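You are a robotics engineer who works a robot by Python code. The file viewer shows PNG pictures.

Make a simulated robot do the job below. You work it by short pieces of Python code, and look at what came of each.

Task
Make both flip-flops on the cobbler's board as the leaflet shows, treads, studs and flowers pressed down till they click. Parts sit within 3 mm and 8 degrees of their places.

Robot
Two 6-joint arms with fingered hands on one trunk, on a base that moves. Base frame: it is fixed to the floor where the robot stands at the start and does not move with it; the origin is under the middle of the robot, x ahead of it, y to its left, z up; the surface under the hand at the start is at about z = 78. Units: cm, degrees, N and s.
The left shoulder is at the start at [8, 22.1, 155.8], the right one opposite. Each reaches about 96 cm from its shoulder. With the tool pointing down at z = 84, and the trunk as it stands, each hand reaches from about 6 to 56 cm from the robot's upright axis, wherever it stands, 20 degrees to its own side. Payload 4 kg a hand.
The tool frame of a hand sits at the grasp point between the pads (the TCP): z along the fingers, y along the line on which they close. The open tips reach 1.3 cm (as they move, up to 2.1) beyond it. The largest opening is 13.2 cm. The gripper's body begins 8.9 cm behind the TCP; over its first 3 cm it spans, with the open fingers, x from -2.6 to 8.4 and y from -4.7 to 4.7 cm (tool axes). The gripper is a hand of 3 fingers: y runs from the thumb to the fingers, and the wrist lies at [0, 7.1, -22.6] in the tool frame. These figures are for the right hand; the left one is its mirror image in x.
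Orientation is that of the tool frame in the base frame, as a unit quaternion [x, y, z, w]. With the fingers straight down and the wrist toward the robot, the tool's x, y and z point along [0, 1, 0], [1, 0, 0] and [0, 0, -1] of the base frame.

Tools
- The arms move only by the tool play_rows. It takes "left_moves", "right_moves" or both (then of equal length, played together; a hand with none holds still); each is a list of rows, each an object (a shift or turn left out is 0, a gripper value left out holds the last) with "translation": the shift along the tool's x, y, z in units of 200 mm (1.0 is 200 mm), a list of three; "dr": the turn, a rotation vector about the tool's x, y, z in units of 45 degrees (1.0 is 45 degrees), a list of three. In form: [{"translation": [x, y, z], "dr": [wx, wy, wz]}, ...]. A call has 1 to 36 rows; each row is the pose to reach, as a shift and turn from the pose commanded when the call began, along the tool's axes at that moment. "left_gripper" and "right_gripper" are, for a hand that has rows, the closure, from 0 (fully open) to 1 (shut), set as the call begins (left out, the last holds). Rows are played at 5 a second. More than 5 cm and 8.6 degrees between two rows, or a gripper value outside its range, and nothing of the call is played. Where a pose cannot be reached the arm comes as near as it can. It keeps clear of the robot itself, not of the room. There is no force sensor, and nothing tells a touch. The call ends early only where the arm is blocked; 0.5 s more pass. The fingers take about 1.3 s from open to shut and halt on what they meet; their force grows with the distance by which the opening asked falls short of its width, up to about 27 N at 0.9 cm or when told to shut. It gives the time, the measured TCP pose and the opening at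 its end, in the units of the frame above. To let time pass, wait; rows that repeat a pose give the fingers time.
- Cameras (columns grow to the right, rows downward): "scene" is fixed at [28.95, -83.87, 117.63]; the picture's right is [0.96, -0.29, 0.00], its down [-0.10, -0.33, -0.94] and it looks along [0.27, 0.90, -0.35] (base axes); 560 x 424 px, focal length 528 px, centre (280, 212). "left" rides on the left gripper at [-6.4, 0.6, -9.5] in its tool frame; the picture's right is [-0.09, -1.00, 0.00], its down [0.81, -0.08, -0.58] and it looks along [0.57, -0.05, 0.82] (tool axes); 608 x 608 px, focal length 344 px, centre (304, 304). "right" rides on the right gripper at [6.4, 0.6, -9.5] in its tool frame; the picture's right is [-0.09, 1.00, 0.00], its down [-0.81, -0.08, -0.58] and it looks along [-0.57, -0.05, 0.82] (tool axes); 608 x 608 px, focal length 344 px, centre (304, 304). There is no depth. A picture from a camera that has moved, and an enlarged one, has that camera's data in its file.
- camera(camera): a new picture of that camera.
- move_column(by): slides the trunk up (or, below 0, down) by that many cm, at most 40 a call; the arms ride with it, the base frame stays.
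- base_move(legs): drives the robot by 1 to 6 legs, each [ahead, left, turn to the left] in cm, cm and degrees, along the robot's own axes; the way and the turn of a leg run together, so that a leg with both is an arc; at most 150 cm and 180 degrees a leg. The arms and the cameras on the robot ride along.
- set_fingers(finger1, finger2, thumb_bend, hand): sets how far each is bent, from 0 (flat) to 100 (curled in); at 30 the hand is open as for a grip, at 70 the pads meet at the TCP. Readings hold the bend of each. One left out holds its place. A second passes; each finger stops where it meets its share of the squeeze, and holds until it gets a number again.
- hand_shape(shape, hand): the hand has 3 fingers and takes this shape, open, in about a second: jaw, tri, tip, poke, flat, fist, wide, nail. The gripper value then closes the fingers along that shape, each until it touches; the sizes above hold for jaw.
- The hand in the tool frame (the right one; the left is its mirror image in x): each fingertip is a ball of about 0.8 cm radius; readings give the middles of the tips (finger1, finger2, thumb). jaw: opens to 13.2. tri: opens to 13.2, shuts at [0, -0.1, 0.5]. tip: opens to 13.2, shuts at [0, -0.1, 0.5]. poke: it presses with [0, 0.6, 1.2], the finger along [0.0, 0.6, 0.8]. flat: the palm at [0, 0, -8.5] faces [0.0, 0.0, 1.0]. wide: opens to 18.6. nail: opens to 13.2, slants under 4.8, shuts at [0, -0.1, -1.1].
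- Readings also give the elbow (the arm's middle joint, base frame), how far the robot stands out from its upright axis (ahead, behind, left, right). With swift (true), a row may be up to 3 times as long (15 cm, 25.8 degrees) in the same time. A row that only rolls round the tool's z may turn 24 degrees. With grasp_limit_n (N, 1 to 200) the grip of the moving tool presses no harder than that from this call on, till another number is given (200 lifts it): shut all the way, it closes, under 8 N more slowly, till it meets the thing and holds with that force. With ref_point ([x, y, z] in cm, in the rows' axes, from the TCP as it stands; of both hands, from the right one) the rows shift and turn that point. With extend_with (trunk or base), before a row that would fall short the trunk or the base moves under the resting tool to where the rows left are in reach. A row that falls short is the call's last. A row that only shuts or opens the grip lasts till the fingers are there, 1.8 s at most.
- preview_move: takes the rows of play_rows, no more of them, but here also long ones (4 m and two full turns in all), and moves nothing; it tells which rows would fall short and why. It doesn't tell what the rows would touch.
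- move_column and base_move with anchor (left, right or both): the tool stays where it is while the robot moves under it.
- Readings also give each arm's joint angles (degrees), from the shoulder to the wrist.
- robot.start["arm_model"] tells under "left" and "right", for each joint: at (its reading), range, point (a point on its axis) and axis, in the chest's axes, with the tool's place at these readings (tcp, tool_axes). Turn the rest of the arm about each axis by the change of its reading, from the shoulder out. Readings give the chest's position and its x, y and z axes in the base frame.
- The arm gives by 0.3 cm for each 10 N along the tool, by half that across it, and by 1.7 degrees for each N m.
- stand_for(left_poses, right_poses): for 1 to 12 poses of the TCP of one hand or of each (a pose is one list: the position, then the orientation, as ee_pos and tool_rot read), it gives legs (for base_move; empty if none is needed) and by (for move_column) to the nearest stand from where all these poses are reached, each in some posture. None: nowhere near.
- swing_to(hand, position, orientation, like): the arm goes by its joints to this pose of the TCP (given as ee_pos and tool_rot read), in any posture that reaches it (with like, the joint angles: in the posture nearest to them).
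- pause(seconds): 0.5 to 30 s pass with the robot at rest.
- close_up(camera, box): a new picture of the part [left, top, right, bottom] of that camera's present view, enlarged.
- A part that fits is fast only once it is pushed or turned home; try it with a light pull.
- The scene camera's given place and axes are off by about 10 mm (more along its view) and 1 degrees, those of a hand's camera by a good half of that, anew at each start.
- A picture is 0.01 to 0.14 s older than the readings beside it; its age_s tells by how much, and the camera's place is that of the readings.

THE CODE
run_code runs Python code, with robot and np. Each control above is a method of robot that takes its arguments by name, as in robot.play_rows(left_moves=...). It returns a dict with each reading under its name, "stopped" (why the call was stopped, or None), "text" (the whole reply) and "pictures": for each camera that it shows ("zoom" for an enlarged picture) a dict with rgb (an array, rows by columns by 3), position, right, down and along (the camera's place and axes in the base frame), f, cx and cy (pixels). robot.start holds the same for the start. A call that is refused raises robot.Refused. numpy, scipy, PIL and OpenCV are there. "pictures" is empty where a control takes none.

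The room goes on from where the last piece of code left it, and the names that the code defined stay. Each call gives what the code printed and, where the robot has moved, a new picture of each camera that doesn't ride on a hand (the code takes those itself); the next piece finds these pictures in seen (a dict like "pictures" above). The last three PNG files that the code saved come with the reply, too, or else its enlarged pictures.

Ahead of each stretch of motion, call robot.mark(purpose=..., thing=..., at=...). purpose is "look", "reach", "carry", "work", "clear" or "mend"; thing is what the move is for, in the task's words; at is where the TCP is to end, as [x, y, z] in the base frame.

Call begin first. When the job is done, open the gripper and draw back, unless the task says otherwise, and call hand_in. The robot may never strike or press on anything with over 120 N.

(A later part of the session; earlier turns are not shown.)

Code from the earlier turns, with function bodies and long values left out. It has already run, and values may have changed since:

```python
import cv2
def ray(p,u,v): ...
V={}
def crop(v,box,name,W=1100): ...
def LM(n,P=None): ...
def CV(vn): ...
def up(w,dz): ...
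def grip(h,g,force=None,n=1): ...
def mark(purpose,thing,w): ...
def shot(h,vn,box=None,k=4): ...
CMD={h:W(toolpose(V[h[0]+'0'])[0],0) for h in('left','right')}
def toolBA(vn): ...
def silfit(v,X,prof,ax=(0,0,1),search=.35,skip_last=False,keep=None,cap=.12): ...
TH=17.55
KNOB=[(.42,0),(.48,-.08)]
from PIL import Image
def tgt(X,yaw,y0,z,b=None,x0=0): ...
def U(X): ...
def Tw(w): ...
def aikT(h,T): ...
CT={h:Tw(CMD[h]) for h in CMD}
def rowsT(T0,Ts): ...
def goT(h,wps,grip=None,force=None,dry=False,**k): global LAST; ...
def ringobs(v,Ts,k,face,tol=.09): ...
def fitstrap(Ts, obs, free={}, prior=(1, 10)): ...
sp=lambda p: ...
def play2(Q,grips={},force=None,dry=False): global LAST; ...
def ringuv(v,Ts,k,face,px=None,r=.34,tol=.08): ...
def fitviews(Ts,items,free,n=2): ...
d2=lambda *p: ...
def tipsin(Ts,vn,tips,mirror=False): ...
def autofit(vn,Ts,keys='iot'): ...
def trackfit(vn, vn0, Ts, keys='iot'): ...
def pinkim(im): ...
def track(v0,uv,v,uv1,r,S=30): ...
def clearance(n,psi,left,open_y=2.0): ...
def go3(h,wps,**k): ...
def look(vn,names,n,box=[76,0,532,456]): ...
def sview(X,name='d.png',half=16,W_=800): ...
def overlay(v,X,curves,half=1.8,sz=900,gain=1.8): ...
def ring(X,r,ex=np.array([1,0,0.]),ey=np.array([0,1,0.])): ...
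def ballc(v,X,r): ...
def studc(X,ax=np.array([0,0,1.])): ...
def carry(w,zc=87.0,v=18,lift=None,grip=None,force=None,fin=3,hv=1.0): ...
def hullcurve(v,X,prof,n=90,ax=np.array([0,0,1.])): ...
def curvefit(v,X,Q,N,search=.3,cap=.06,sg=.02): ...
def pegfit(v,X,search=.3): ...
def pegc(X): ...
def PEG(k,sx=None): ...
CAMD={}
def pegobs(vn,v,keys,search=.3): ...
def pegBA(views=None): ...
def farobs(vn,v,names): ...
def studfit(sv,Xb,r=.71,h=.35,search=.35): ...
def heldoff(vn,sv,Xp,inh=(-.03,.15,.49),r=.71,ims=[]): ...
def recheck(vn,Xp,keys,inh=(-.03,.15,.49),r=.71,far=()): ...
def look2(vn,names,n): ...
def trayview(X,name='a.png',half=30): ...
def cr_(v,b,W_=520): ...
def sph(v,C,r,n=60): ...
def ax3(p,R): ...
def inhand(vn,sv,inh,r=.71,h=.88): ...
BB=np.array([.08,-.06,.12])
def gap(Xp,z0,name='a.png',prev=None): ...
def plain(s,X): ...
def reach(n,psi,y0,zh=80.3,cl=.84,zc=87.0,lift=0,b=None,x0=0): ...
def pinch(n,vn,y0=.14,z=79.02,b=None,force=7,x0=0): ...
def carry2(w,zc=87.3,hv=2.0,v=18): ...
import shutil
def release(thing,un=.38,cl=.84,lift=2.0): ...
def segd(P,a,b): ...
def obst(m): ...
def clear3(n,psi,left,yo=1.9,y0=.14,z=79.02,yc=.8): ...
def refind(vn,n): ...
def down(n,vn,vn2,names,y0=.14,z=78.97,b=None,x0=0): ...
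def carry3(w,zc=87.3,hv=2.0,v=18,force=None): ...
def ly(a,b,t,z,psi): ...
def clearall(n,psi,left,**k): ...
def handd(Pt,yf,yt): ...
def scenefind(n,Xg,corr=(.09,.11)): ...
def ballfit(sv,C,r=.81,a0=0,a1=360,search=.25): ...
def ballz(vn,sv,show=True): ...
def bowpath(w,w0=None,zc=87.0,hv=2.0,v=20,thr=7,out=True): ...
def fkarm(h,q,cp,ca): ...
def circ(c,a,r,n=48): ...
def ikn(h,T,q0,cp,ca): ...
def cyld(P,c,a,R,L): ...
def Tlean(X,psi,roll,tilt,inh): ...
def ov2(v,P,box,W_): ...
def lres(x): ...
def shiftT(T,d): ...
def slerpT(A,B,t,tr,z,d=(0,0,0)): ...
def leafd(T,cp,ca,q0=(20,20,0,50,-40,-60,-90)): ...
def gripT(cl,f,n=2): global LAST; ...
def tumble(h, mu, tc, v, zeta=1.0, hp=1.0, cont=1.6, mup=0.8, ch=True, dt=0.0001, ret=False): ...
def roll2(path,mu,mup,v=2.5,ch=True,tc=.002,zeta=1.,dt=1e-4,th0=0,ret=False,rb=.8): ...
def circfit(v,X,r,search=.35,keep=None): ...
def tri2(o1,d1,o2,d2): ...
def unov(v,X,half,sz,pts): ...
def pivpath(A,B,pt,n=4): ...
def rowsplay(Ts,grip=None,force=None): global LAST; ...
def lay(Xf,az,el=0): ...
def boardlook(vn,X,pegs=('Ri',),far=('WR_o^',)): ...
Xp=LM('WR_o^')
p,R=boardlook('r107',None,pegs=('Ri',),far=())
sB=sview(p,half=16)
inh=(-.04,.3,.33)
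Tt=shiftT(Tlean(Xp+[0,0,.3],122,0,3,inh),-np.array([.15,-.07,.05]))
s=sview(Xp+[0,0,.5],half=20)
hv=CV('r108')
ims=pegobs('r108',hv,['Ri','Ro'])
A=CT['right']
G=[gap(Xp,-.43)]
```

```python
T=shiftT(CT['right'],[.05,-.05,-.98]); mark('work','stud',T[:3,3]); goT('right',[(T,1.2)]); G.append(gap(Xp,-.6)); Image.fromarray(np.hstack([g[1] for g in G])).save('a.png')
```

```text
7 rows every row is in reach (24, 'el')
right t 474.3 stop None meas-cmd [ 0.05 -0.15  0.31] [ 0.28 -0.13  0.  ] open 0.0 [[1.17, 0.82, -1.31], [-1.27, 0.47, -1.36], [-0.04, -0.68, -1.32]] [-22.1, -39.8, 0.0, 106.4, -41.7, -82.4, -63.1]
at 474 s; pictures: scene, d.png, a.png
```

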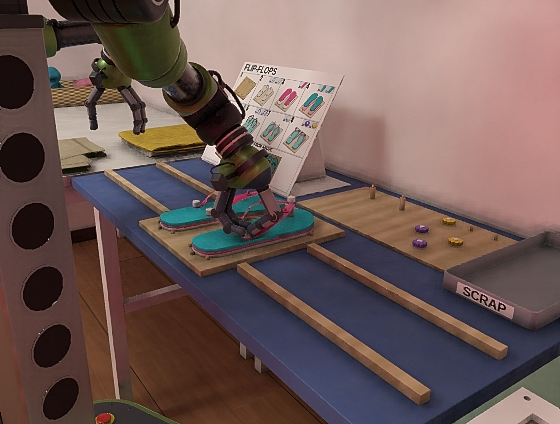

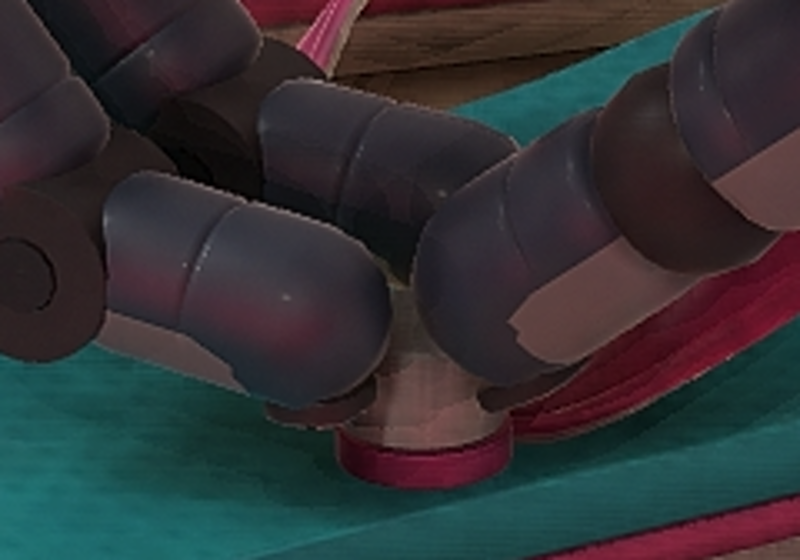

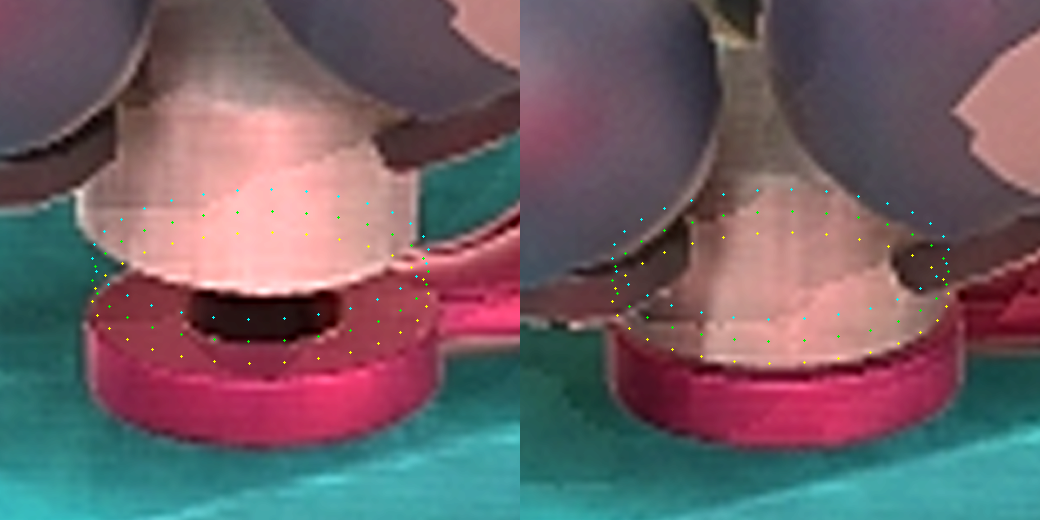

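```python
A=CT['right']; mark('clear','stud',A[:3,3]+[0,0,2.4]); goT('right',[(shiftT(A,[0,0,.38]),1.5)]); gripT(.85,7,1); goT('right',[(shiftT(A,[0,0,2.4]),5)])
gs=[gap(LM(n),-.6)[1] for n in ['WR_o^','WR_i^','WR_t^','WL_i^','WL_o^','WL_t^']]
Image.fromarray(np.vstack([np.hstack(gs[:3]),np.hstack(gs[3:])])).save('a.png')
```

```text
4 rows every row is in reach (24, 'el')
right t 475.4 stop None meas-cmd [0.2  0.01 0.1 ] [ 0.13 -0.07 -0.11] open 0.0 [[1.17, 0.82, -1.31], [-1.2, 0.43, -1.31], [-0.04, -0.68, -1.32]] [-22.5, -39.9, 0.0, 106.6, -41.5, -83.0, -62.9]
477.5 None [47.43, -3.46, 81.21] 2.04 [[1.29, 1.94, -1.05], [-1.24, 1.9, -1.03], [-0.02, -1.96, -1.21]]
5 rows every row is in reach (25, 'el')
right t 479.5 stop None meas-cmd [ 0.11 -0.13  0.02] [ 0.13 -0.07 -0.11] open 2.02 [[1.29, 1.94, -1.05], [-1.24, 1.9, -1.03], [-0.02, -1.96, -1.21]] [-21.9, -41.3, 0.0, 110.7, -41.5, -84.6, -65.2]
at 480 s; pictures: scene, d.png, a.png
```

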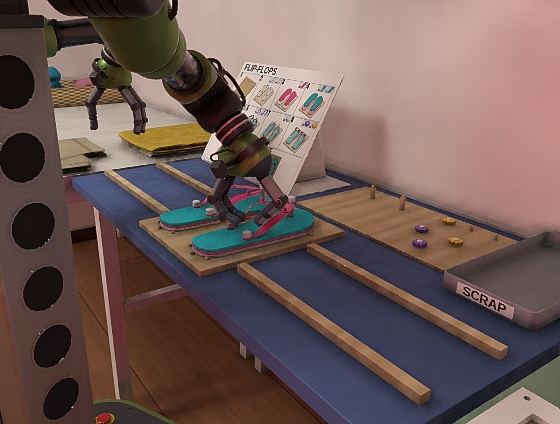

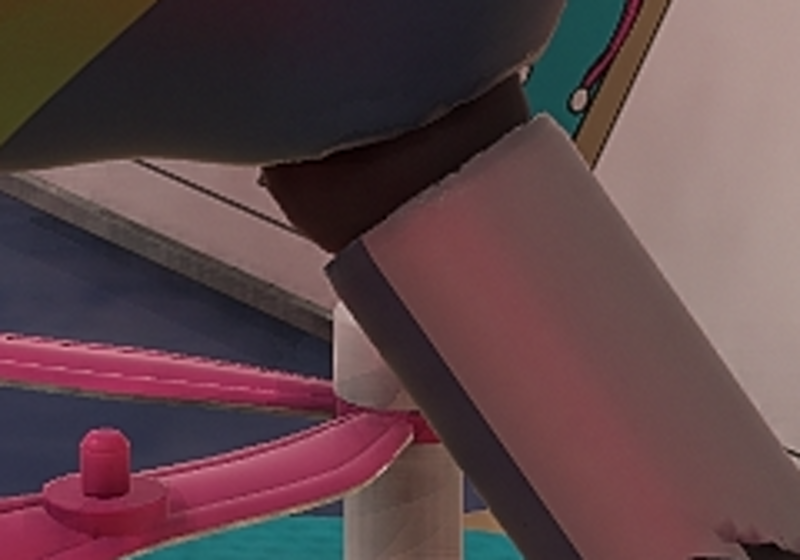

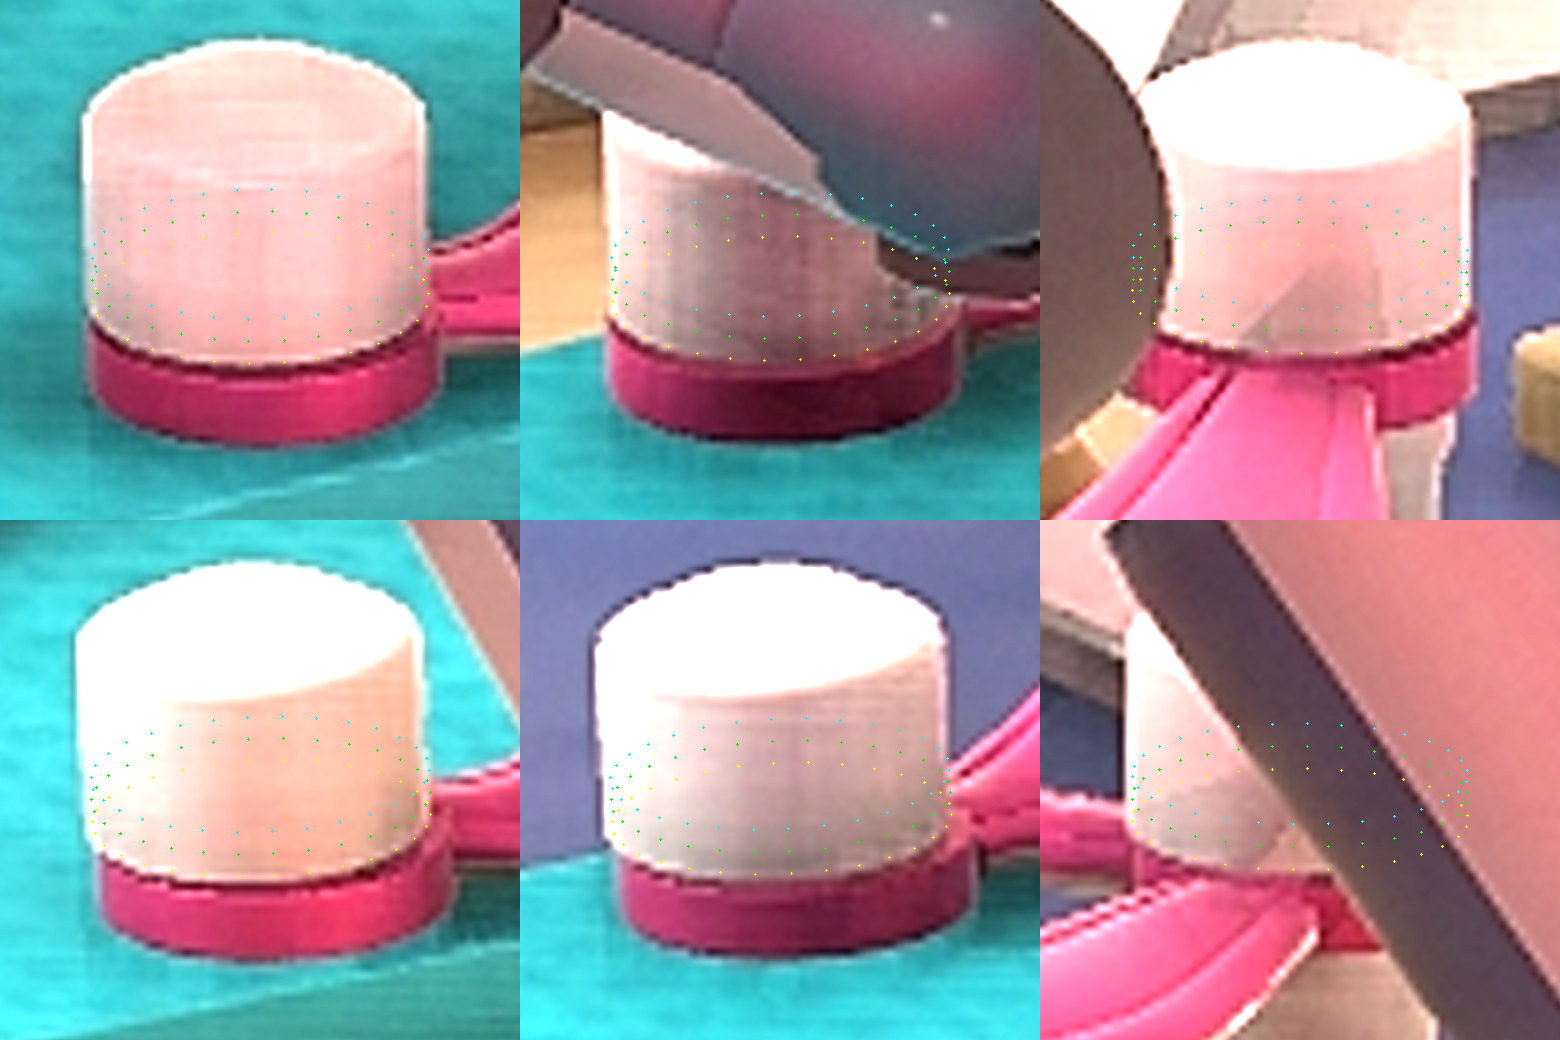

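```python
left=['fp1','fp2','fy1','fy2']
for n in left: print(n,U(LM(n)).round(1),[(p,)+clear3(n,p,left,yo=2.25,y0=0,z=78.88,yc=1.35) for p in range(90,145,10)])
for k in ['Ro','Ri','Li','Lo']: print(k,U(PEG(k)).round(2),[(ps,)+aikT('right',Tw(tgt(PEG(k),TH+ps,0,85.3)))[:2] for ps in (95,100,105,110,115,120,125,130)])
r=robot.close_up(camera='scene',box=[405,205,485,265]); Image.fromarray(np.clip(cv2.resize(r['pictures']['zoom']['rgb'],None,fx=2,fy=2,interpolation=cv2.INTER_CUBIC)*1.4,0,255).astype(np.uint8)).save('a.png')
```

```text
fp1 [ 70.6 -32.3  79.7] [(90, 2.34, 'fp2'), (100, 2.91, 'fp2'), (110, 2.93, 'fy1'), (120, 2.41, 'fy1'), (130, 1.95, 'fy1'), (140, 1.63, 'fy1')]
fp2 [ 76.2 -27.9  79.7] [(90, 1.93, 'fy1'), (100, 1.99, 'fy1'), (110, 2.24, 'fy1'), (120, 2.68, 'fy1'), (130, 3.23, 'fy1'), (140, 3.43, 'fy2')]
fy1 [ 76.5 -35.3  79.7] [(90, 1.46, 'fp2'), (100, 1.33, 'fp2'), (110, 1.25, 'fp2'), (120, 1.02, 'fp1'), (130, 0.81, 'fp1'), (140, 0.76, 'fp1')]
fy2 [ 83.9 -28.1  79.7] [(90, 0.88, 'tu2'), (100, 0.81, 'tu2'), (110, 0.98, 'tu2'), (120, 1.35, 'tu2'), (130, 1.83, 'tu2'), (140, 1.91, 'fp2')]
Ro [ 52.2  -16.94  84.88] [(95, 4, 'el'), (100, 3, 'el'), (105, 3, 'el'), (110, 3, 'el'), (115, 2, 'el'), (120, 2, 'el'), (125, 1, 'el'), (130, 0, 'el')]
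Ri [ 51.8  -10.4   84.88] [(95, 10, 'q6'), (100, 13, 'q6'), (105, 16, 'q6'), (110, 17, 'el'), (115, 17, 'el'), (120, 17, 'el'), (125, 17, 'el'), (130, 17, 'el')]
Li [51.83 -5.11 84.88] [(95, 4, 'q6'), (100, 6, 'q6'), (105, 9, 'q6'), (110, 11, 'q6'), (115, 14, 'q6'), (120, 17, 'q6'), (125, 20, 'q6'), (130, 23, 'q6')]
Lo [52.27  1.43 84.88] [(95, -1, 'q6'), (100, 2, 'q6'), (105, 4, 'q6'), (110, 6, 'q6'), (115, 8, 'q6'), (120, 11, 'q6'), (125, 14, 'q6'), (130, 17, 'q6')]
at 480 s; pictures: a.png
```

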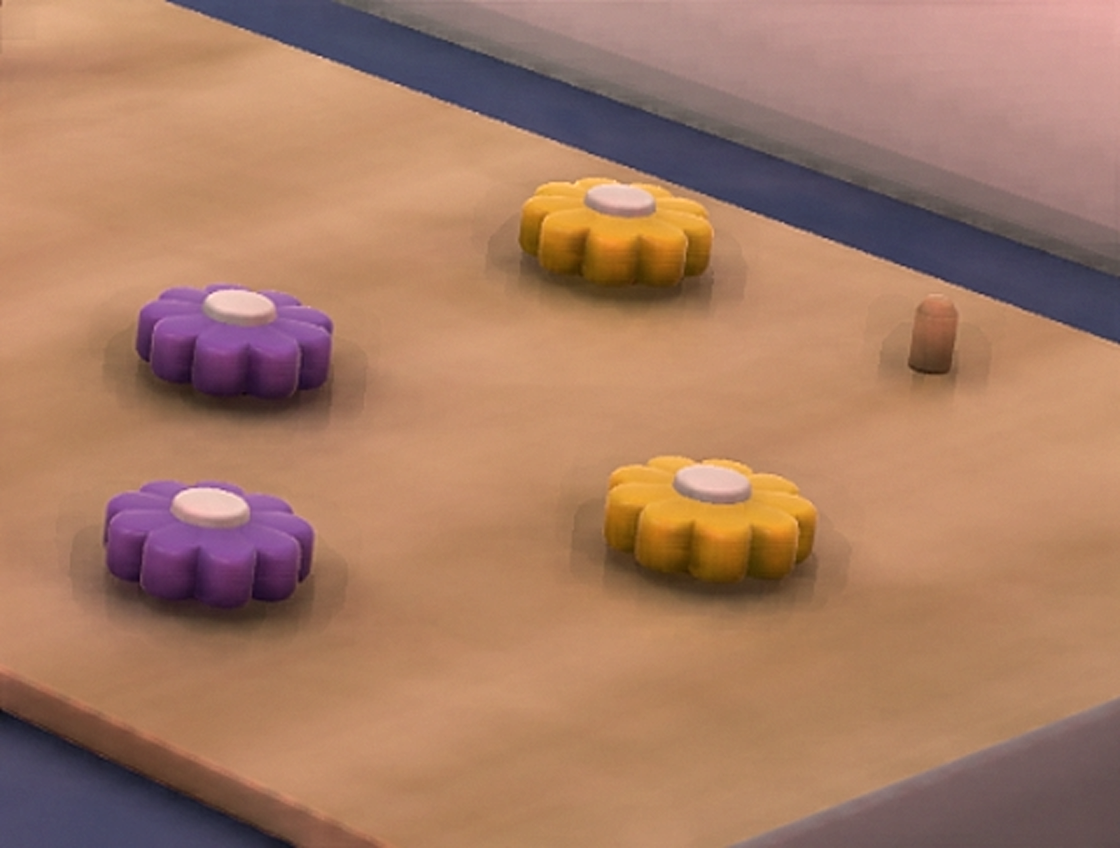

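```python
s=sview(LM('fy1'),half=16); X=LM('fy1'); print(X)
cs=[(ring(np.r_[X[:2],z],1.28),c) for z,c in((78.66,(255,0,0)),(79.0,(0,255,0)),(79.5,(0,255,255)))]+[(ring(X+[0,0,-.04],.45),(0,0,255))]
s2=sview(LM('fp1'),half=16); X2=LM('fp1'); cs2=[(ring(np.r_[X2[:2],z],1.28),c) for z,c in((78.66,(255,0,0)),(79.0,(0,255,0)),(79.5,(0,255,255)))]+[(ring(X2+[0,0,-.04],.45),(0,0,255))]
Image.fromarray(np.hstack([overlay(s,X-[0,0,.5],cs,1.8,800,1.8),overlay(s2,X2-[0,0,.5],cs2,1.8,800,1.8)])).save('a.png')
```

```text
[ 83.624 -10.576  79.724]
at 480 s; pictures: d.png, a.png
```

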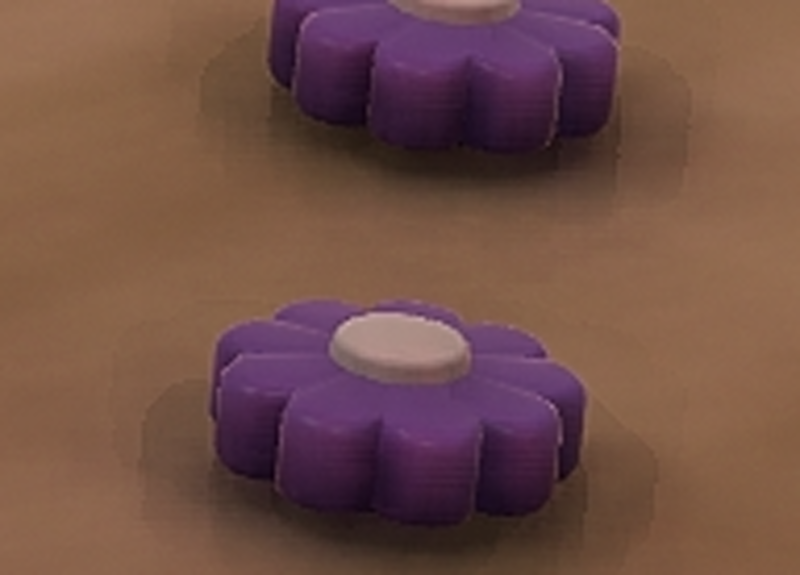

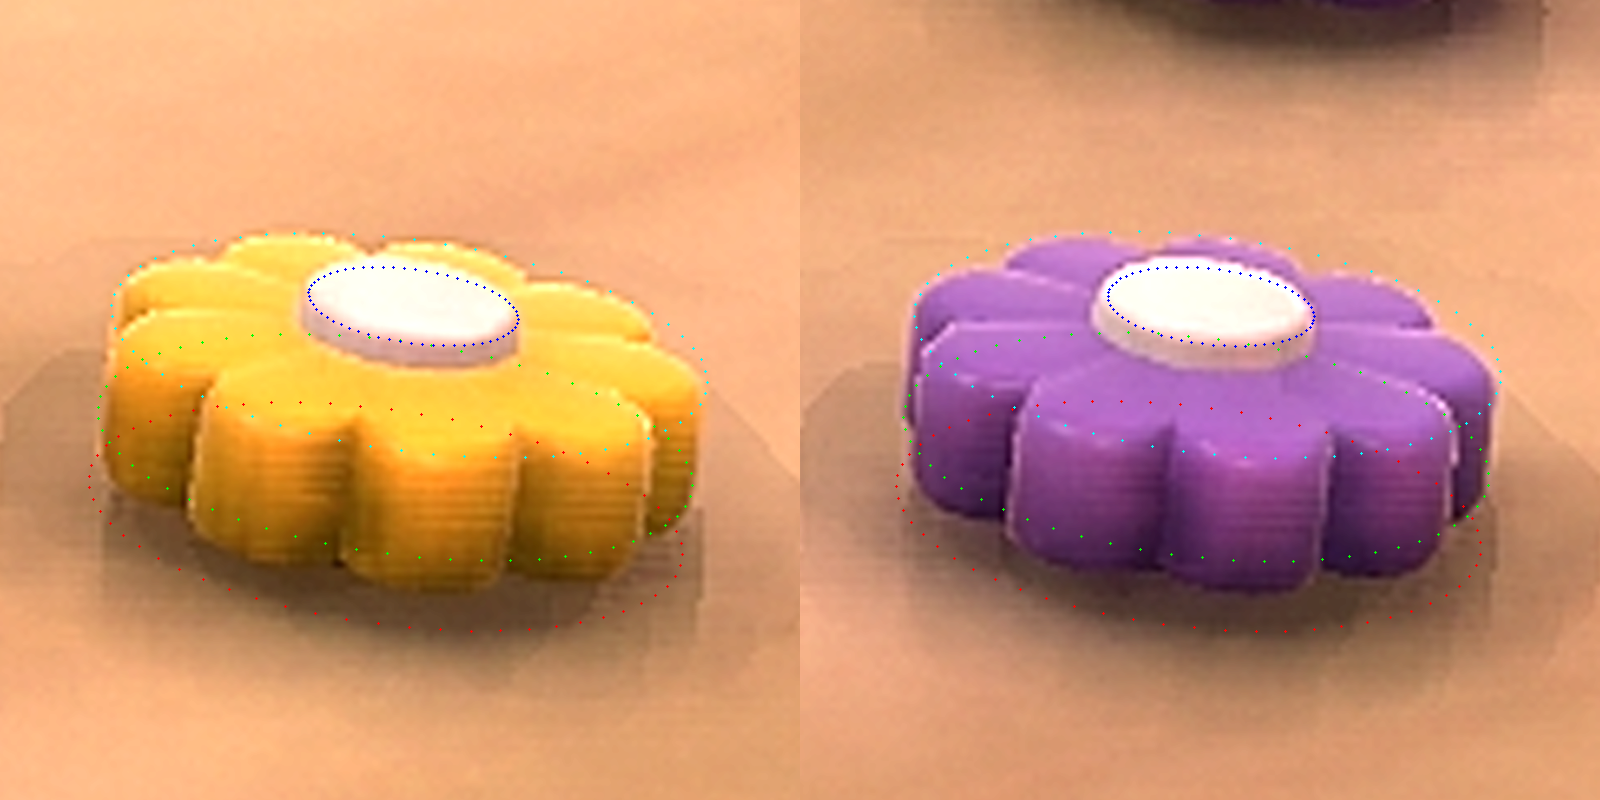

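```python
def pv(Ts):
    return robot.preview_move(right_moves=rowsT(CT['right'],Ts))['text'].split('\n')[0][:260]
for ps in (95,105,115):
    for z in (84.4,85.6,87):
        T=Tw(tgt(PEG('Ro'),TH+ps,0,z,b=BB)); print(ps,z,aikT('right',T)[:2],pv([slerpT(CT['right'],T,t,t,z) for t in (.25,.5,.75,1)]))
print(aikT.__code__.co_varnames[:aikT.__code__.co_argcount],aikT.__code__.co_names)
```

```text
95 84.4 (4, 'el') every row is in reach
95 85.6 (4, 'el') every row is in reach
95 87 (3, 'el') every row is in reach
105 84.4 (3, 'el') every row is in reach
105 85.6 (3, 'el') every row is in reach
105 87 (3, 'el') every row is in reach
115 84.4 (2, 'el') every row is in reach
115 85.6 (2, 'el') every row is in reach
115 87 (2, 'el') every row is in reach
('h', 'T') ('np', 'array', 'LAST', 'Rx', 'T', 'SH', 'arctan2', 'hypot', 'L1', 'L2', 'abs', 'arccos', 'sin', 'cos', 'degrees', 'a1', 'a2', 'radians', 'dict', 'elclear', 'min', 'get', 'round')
at 480 s; pictures: scene
```

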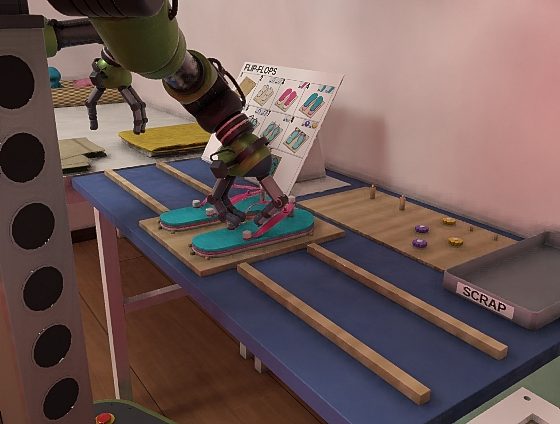

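```python
w=tgt(LM('fy1'),TH+105,0,80.3); wps=bowpath(w,out=False,v=20,zc=87.0); mark('reach','flower',up(w,-1.4)); go3('right',wps,wmax=40,grip=.785,force=7)
shot('right','r109',[76,0,532,456]); crop(V['r109'],[300,0,2100,1800],'b.png',800); trayview(LM('fy1'),'d.png',30)
```

```text
bow 10 (7, 'el')
19 rows every row is in reach (7, 'el')
right t 484.4 stop None meas-cmd [ 0.16 -0.01  0.04] [ 0.14 -0.08  0.33] open 2.81 [[1.17, 2.23, -1.03], [-1.16, 2.13, -0.96], [0.03, -2.35, -1.2]] [40.8, 9.8, 0.0, 65.0, -40.0, -58.4, -104.3]
r109 cam-derived pose - cmd [-0.02  0.1  -0.04  0.22 -0.23 -0.09]
at 484 s; pictures: scene, b.png, d.png
```

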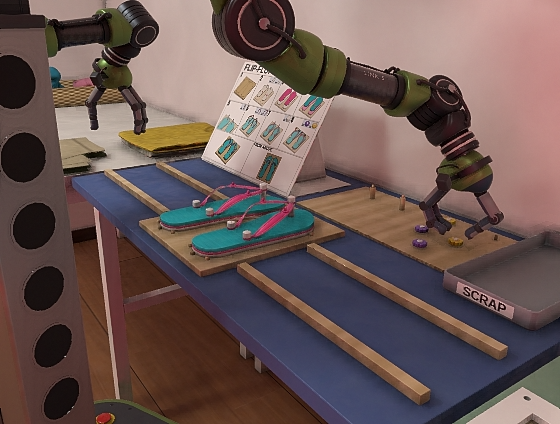

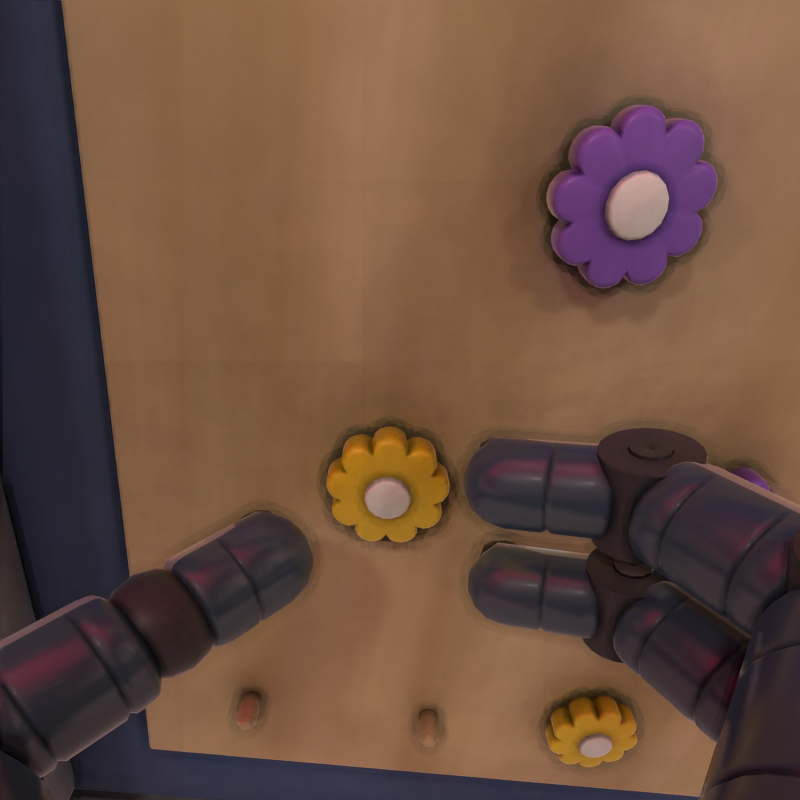

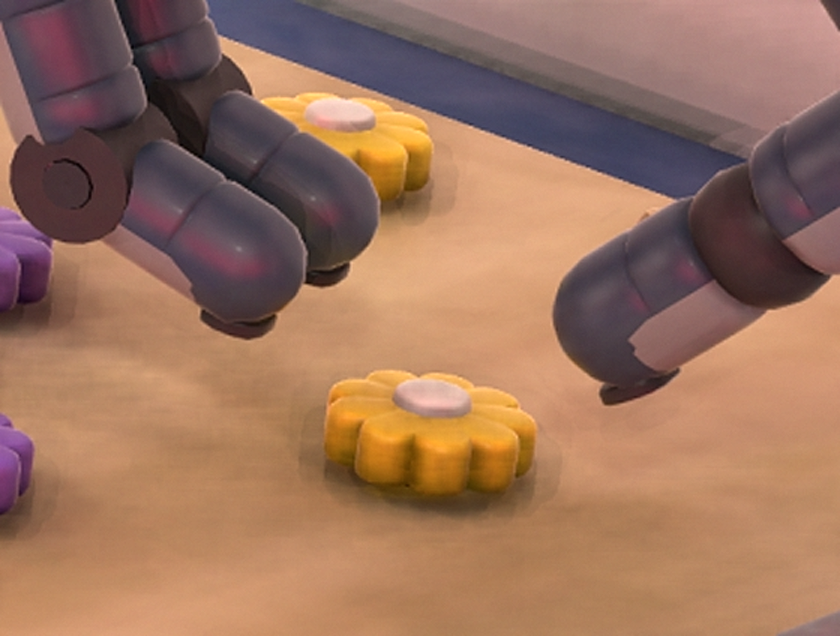

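```python
look2('r109',['fy1','fp1','fy2'],'fy1')
print(CMD['right'], LM('fy1'))
Image.fromarray(V['r109']['rgb'] if 'rgb' in V['r109'] else V['r109']['pic']['rgb']).save('a.png')
```

```text
fy1 [-0.18  0.06 -0.09] q 0.563; fp1 [-0.23  0.05 -0.13] q 0.597; fy2 [-0.14  0.09 -0.06] q 0.492; 
bias [ 0.2   0.08 -0.03  0.21 -0.12 -0.1 ] TCP z 80.15 fy1 in tool [ 0.04 -0.08  0.42]
[ 83.414 -10.576  80.18  122.55    0.      0.   ] [ 83.624 -10.576  79.724]
at 484 s; pictures: none, as the robot has not moved
```

View /tmp/a.png

```text
The path /tmp/a.png does not exist. Please provide a valid path.
```

```python
import os; print(os.getcwd()); print(V['r109'].keys())
trayview(LM('fy1'),'d.png',20)
hv=CV('r109'); Image.fromarray(hv['rgb']).save('a.png')
```

```text
/workdir/runs/start0
dict_keys(['position', 'right', 'down', 'along', 'rgb', 'f', 'cx', 'cy', 'cam', 'k', 'read', 'cmd', 'tips'])
at 484 s; pictures: d.png
```

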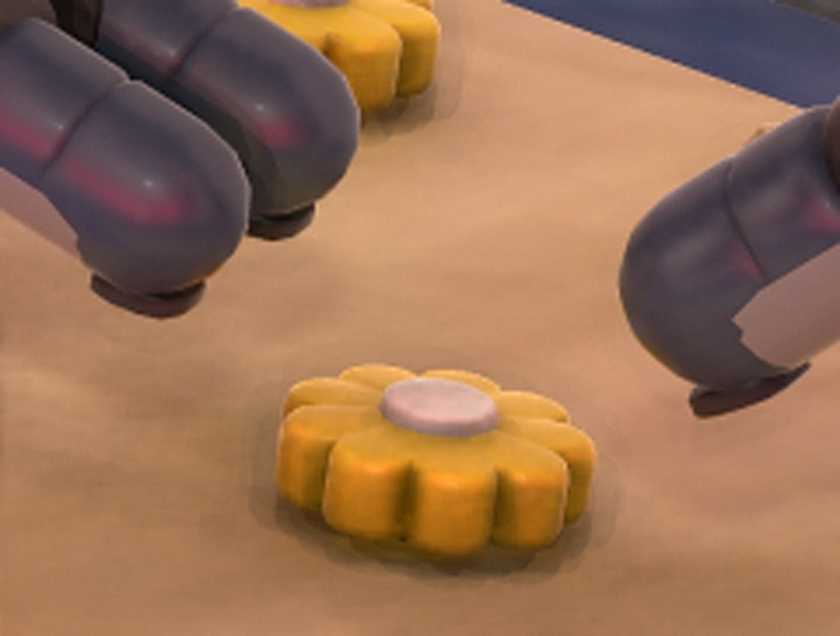

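```python
p,R=toolBA('r109'); sv=sview(LM('fy1')+[0,0,.6],half=22)
zs=ballz('r109',sv,show=False)
tips=V['r109']['tips']
cur=[]
for i in range(3):
    C=p+R@tips[i]; cur.append((sph(sv,C,.81),(255,255,0)))
    s=-1 if i<2 else 1
    for dz in (.8,1.0,1.2,1.4):
        cur.append(([C+R@np.array([0,s*dy,dz]) for dy in np.arange(-.4,.81,.2)],(0,255,0)))
X=LM('fy1').copy()
for z in (78.66,78.83,79.48): cur.append((ring(np.r_[X[:2],z],1.28),(0,255,255)))
Image.fromarray(overlay(sv,X+[0,0,.6],cur,3.3,1200,1.6)).save('a.png')
print(R.round(2), sv['along'])
```

```text
tip 0 pred z 81.18 fit z 81.27 lat [ 0.04 -0.03] sc 56
tip 2 pred z 81.34 fit z 81.39 lat [-0.11  0.09] sc 60
[[-0.84 -0.54  0.  ]
 [-0.54  0.84  0.  ]
 [-0.    0.   -1.  ]] [ 0.284  0.895 -0.345]
at 484 s; pictures: d.png, a.png
```

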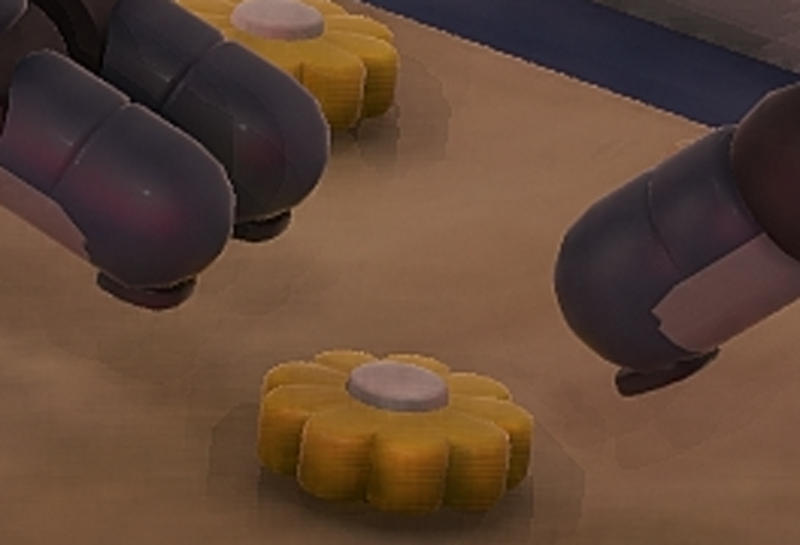

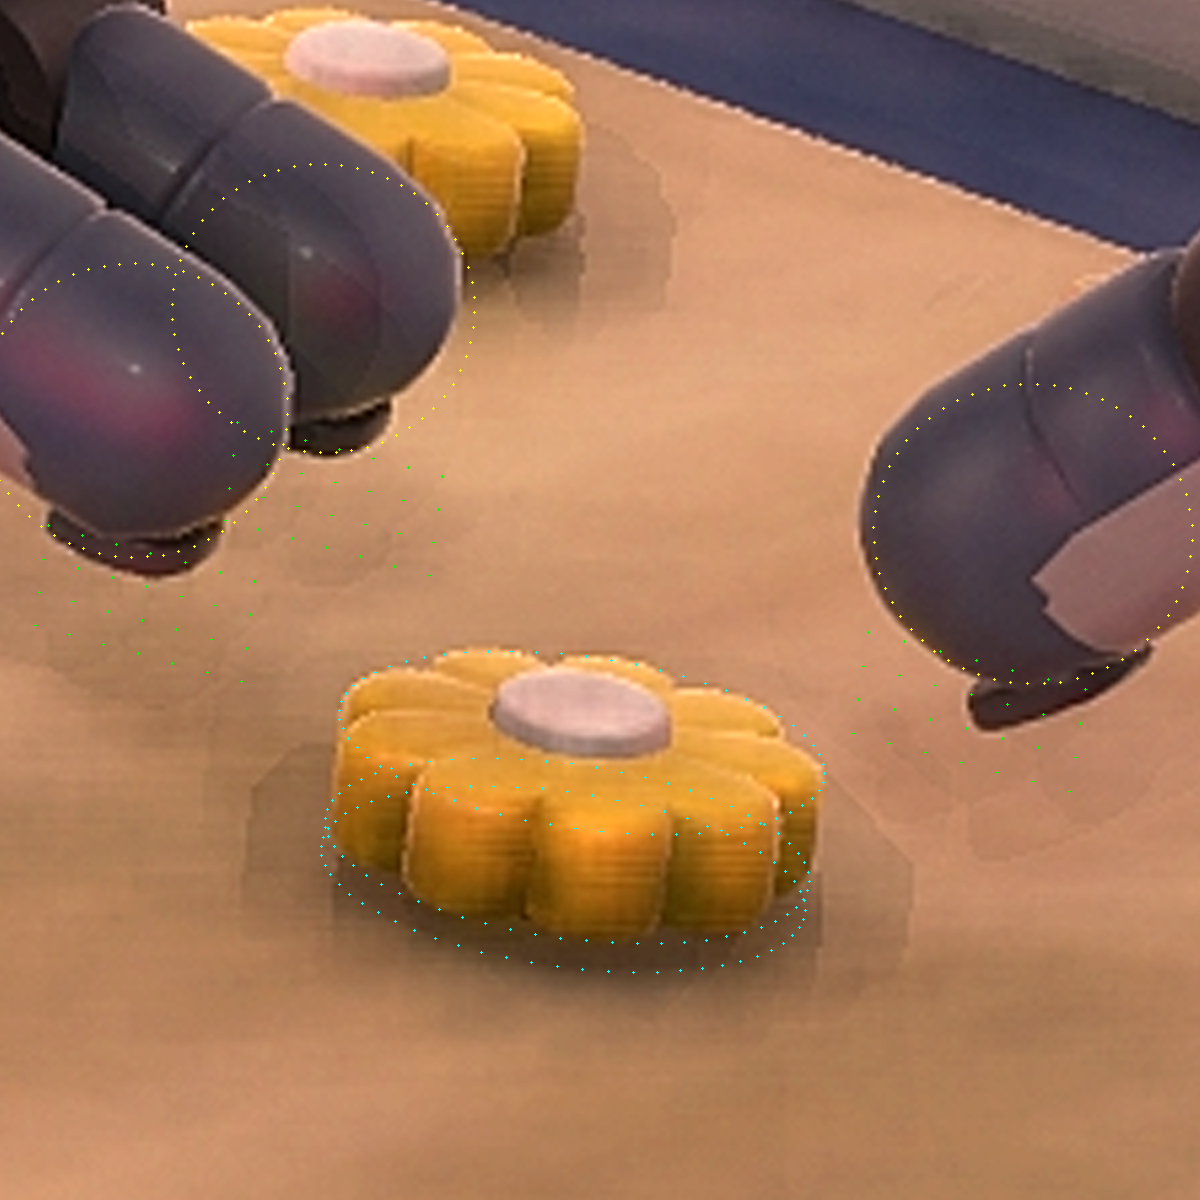

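```python
w=tgt(LM('fy1'),CMD['right'][3],0,78.94,b=np.array([.2,.05,.04]))
mark('reach','yellow flower',w)
down('fy1','r109','r110',['fy1','fp1','fy2'],y0=0,z=78.94,b=np.array([.2,.05,.04]))
sv=sview(LM('fy1')+[0,0,.3],half=22); ballz('r110',sv,show=False)
```

```text
5 rows every row is in reach (26, 'st')
right t 485.7 stop None meas-cmd [ 0.12 -0.1   0.14] [ 0.14 -0.08  0.19] open 2.81 [[1.17, 2.23, -1.03], [-1.16, 2.13, -0.96], [0.03, -2.35, -1.2]] [41.0, 10.8, 0.0, 61.5, -41.0, -56.4, -102.6]
r110 cam-derived pose - cmd [ 0.1  -0.05  0.22  0.24 -0.28 -0.1 ]
fy1 [-0.03  0.04 -0.01] q 0.559; fp1 [-0.15  0.07 -0.07] q 0.550; fy2 [0.02 0.13 0.06] q 0.479; 
bias [ 0.24 -0.03  0.06  0.26 -0.12 -0.16] TCP z 78.96 fy1 in tool [-0.01  0.09 -0.76]
tip 0 pred z 80.00 fit z 80.08 lat [ 0.03 -0.02] sc 43
tip 2 pred z 80.16 fit z 80.21 lat [-0.11  0.09] sc 57
at 486 s; pictures: scene, a.png, d.png
```

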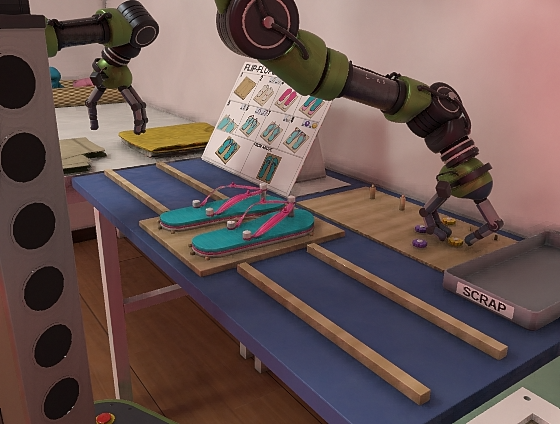

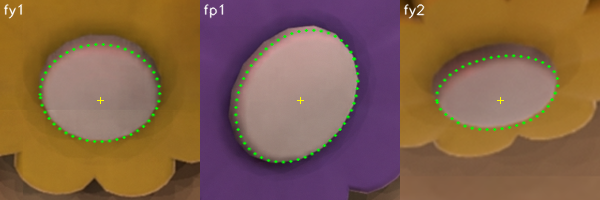

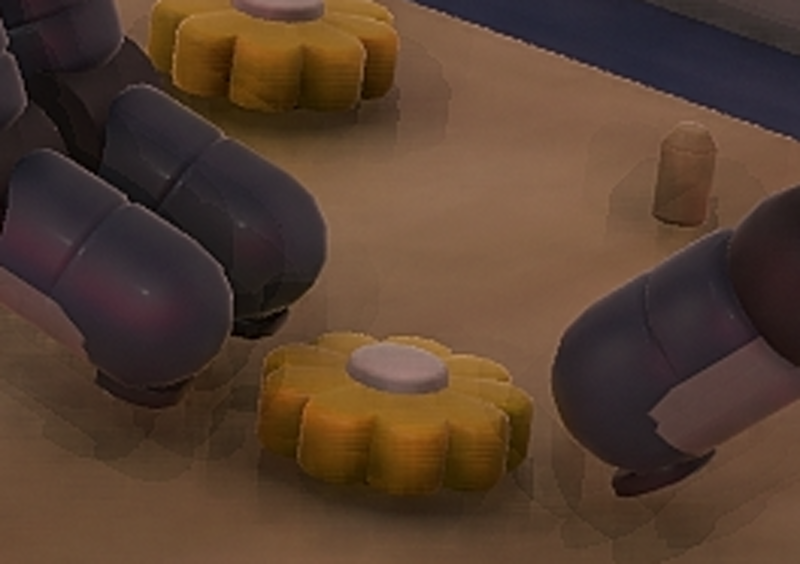

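```python
grip('right',1.0,6,2)
shot('right','r111',[76,0,532,456]); 
sv=sview(LM('fy1')+[0,0,.3],half=22)
Image.fromarray(CV('r111')['rgb']).resize((900,900)).save('a.png')
```

```text
right t 487.1 stop None meas [ 83.53 -10.71  79.09 122.88  -0.14  -0.08] -cmd [ 0.11 -0.08  0.19  0.33 -0.14 -0.08] open 1.29 tips [[1.21, 1.45, -1.09], [-1.27, 1.48, -1.1], [0.03, -1.47, -1.2]] q [41.0, 10.8, 0.0, 61.6, -41.0, -56.4, -102.6] chest z 151.8
r111 cam-derived pose - cmd [ 0.1  -0.03  0.26  0.26 -0.31 -0.07]
at 487 s; pictures: scene, d.png, a.png
```

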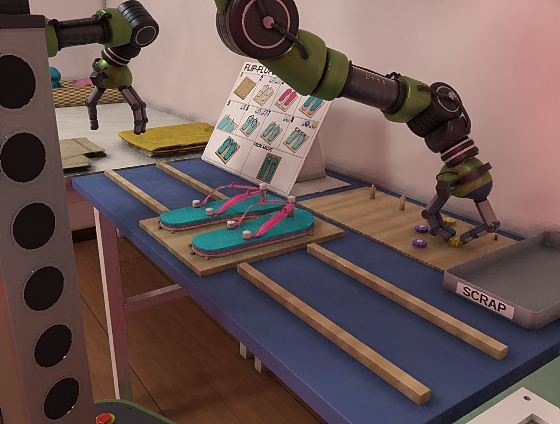

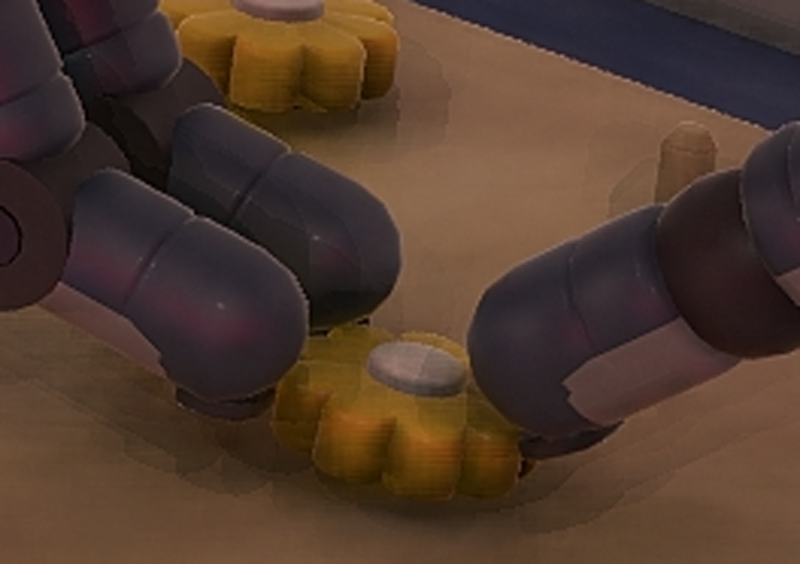

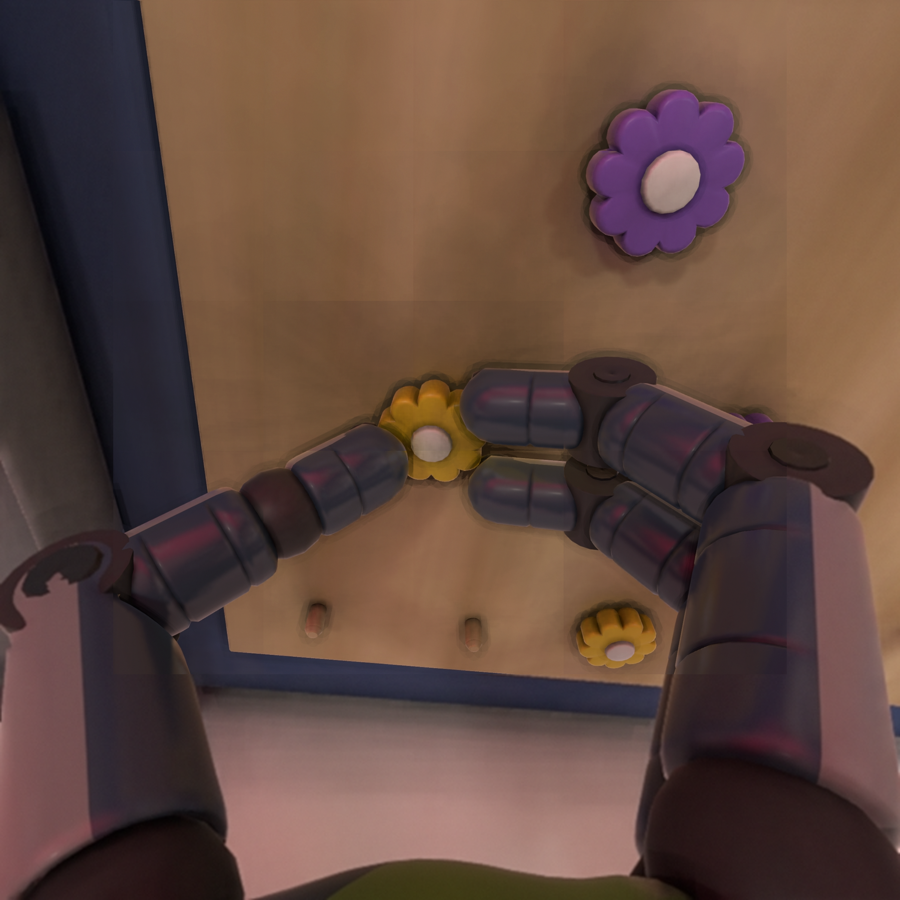

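```python
wRo=tgt(PEG('Ro'),TH+100,0,84.88+.35+.4,b=BB)
mark('carry','yellow flower',wRo)
w=CMD['right'].copy()
go3('right',[(up(w,.35),.9),(up(w,1.9),3)])
shot('right','r112',[76,0,532,456]); 
sv=sview(LM('fy1')+[0,0,1.8],half=22)
look2('r112',['fp1','fy2'],'fy1')
inhand('r112',sv,(0,0,.4),1.28,.9)
```

```text
8 rows every row is in reach (26, 'st')
right t 489.0 stop None meas-cmd [ 0.14 -0.09  0.13] [ 0.14 -0.08  0.33] open 1.28 [[1.21, 1.45, -1.09], [-1.27, 1.48, -1.1], [0.03, -1.47, -1.2]] [41.0, 9.4, 0.0, 66.7, -39.5, -59.3, -105.4]
r112 cam-derived pose - cmd [ 0.15 -0.03  0.19  0.25 -0.26 -0.02]
fp1 [-0.04  0.01 -0.02] q 0.581; fy2 [0.1  0.07 0.09] q 0.493; 
bias [ 0.18  0.04 -0.01  0.26 -0.15 -0.01] TCP z 80.79 fy1 in tool [-0.01 -0.    1.07]
at 489 s; pictures: scene, d.png, a.png
```

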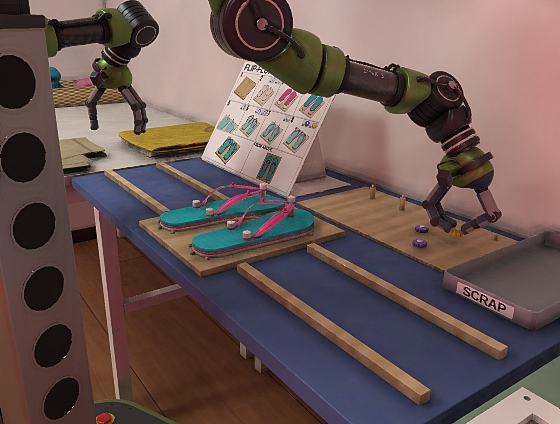

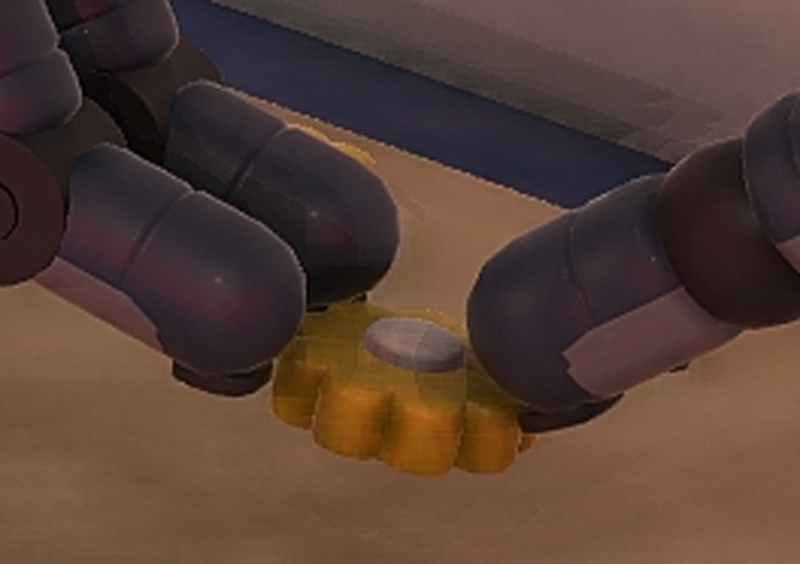

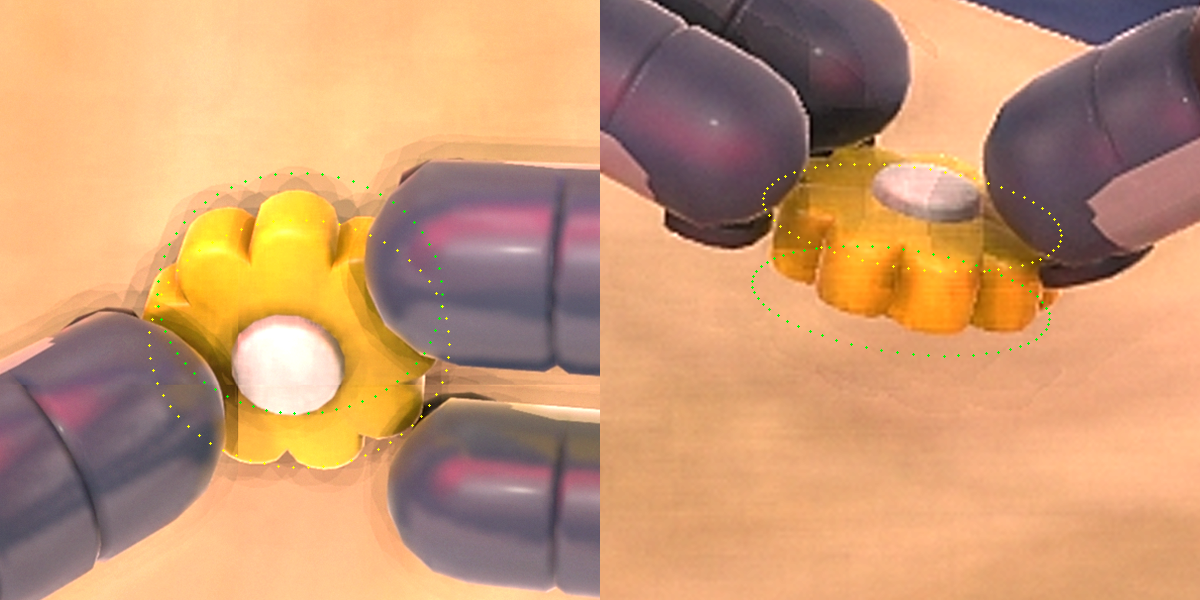

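```python
print(KNOB)
def knob(vn,sv,inh=(0,-.08,-.65),Xp=None,extra=[]):
    p,R=toolBA(vn); d=CAMD.get(vn,np.zeros(3)); X=p+R@np.array(inh); hv=CV(vn)
    a=silfit(hv,X,KNOB); b=silfit(sv,X+d,KNOB)
    Xk,e=tri2(hv['position']+d,ray(hv,*a['uv']),sv['position'],ray(sv,*b['uv']))
    print('knob in tool',(R.T@(Xk-p-d)).round(2),'miss %.2f'%e,'TCP z %.2f'%(p+d)[2],'knob z %.2f'%Xk[2],'' if Xp is None else ('knob-peg',(Xk-Xp).round(2),'in tool axes',(R.T@(Xk-Xp)).round(2)))
    def cv(X): return [(ring(X,KNOB[0][0]),(0,255,0)),(ring(X+[0,0,-.89],1.28),(0,255,255))]+([] if Xp is None else [(ring(Xp+X-Xk,.24)[::3],(255,255,0)),(ring(Xp+X-Xk+[0,0,-.6],.6)[::2],(255,255,0))])
    Image.fromarray(np.hstack([overlay(hv,Xk-d,cv(Xk-d),2.2,600,1.8),overlay(sv,Xk+[0,0,-.6],cv(Xk),2.2,600,1.8)])).save('a.png')
    return Xk,R.T@(Xk-p-d)
Xk,ik=knob('r112',sv)
```

```text
[(0.42, 0), (0.48, -0.08)]
knob in tool [ 0.02 -0.08 -0.78] miss 0.01 TCP z 80.79 knob z 81.57
at 489 s; pictures: a.png
```

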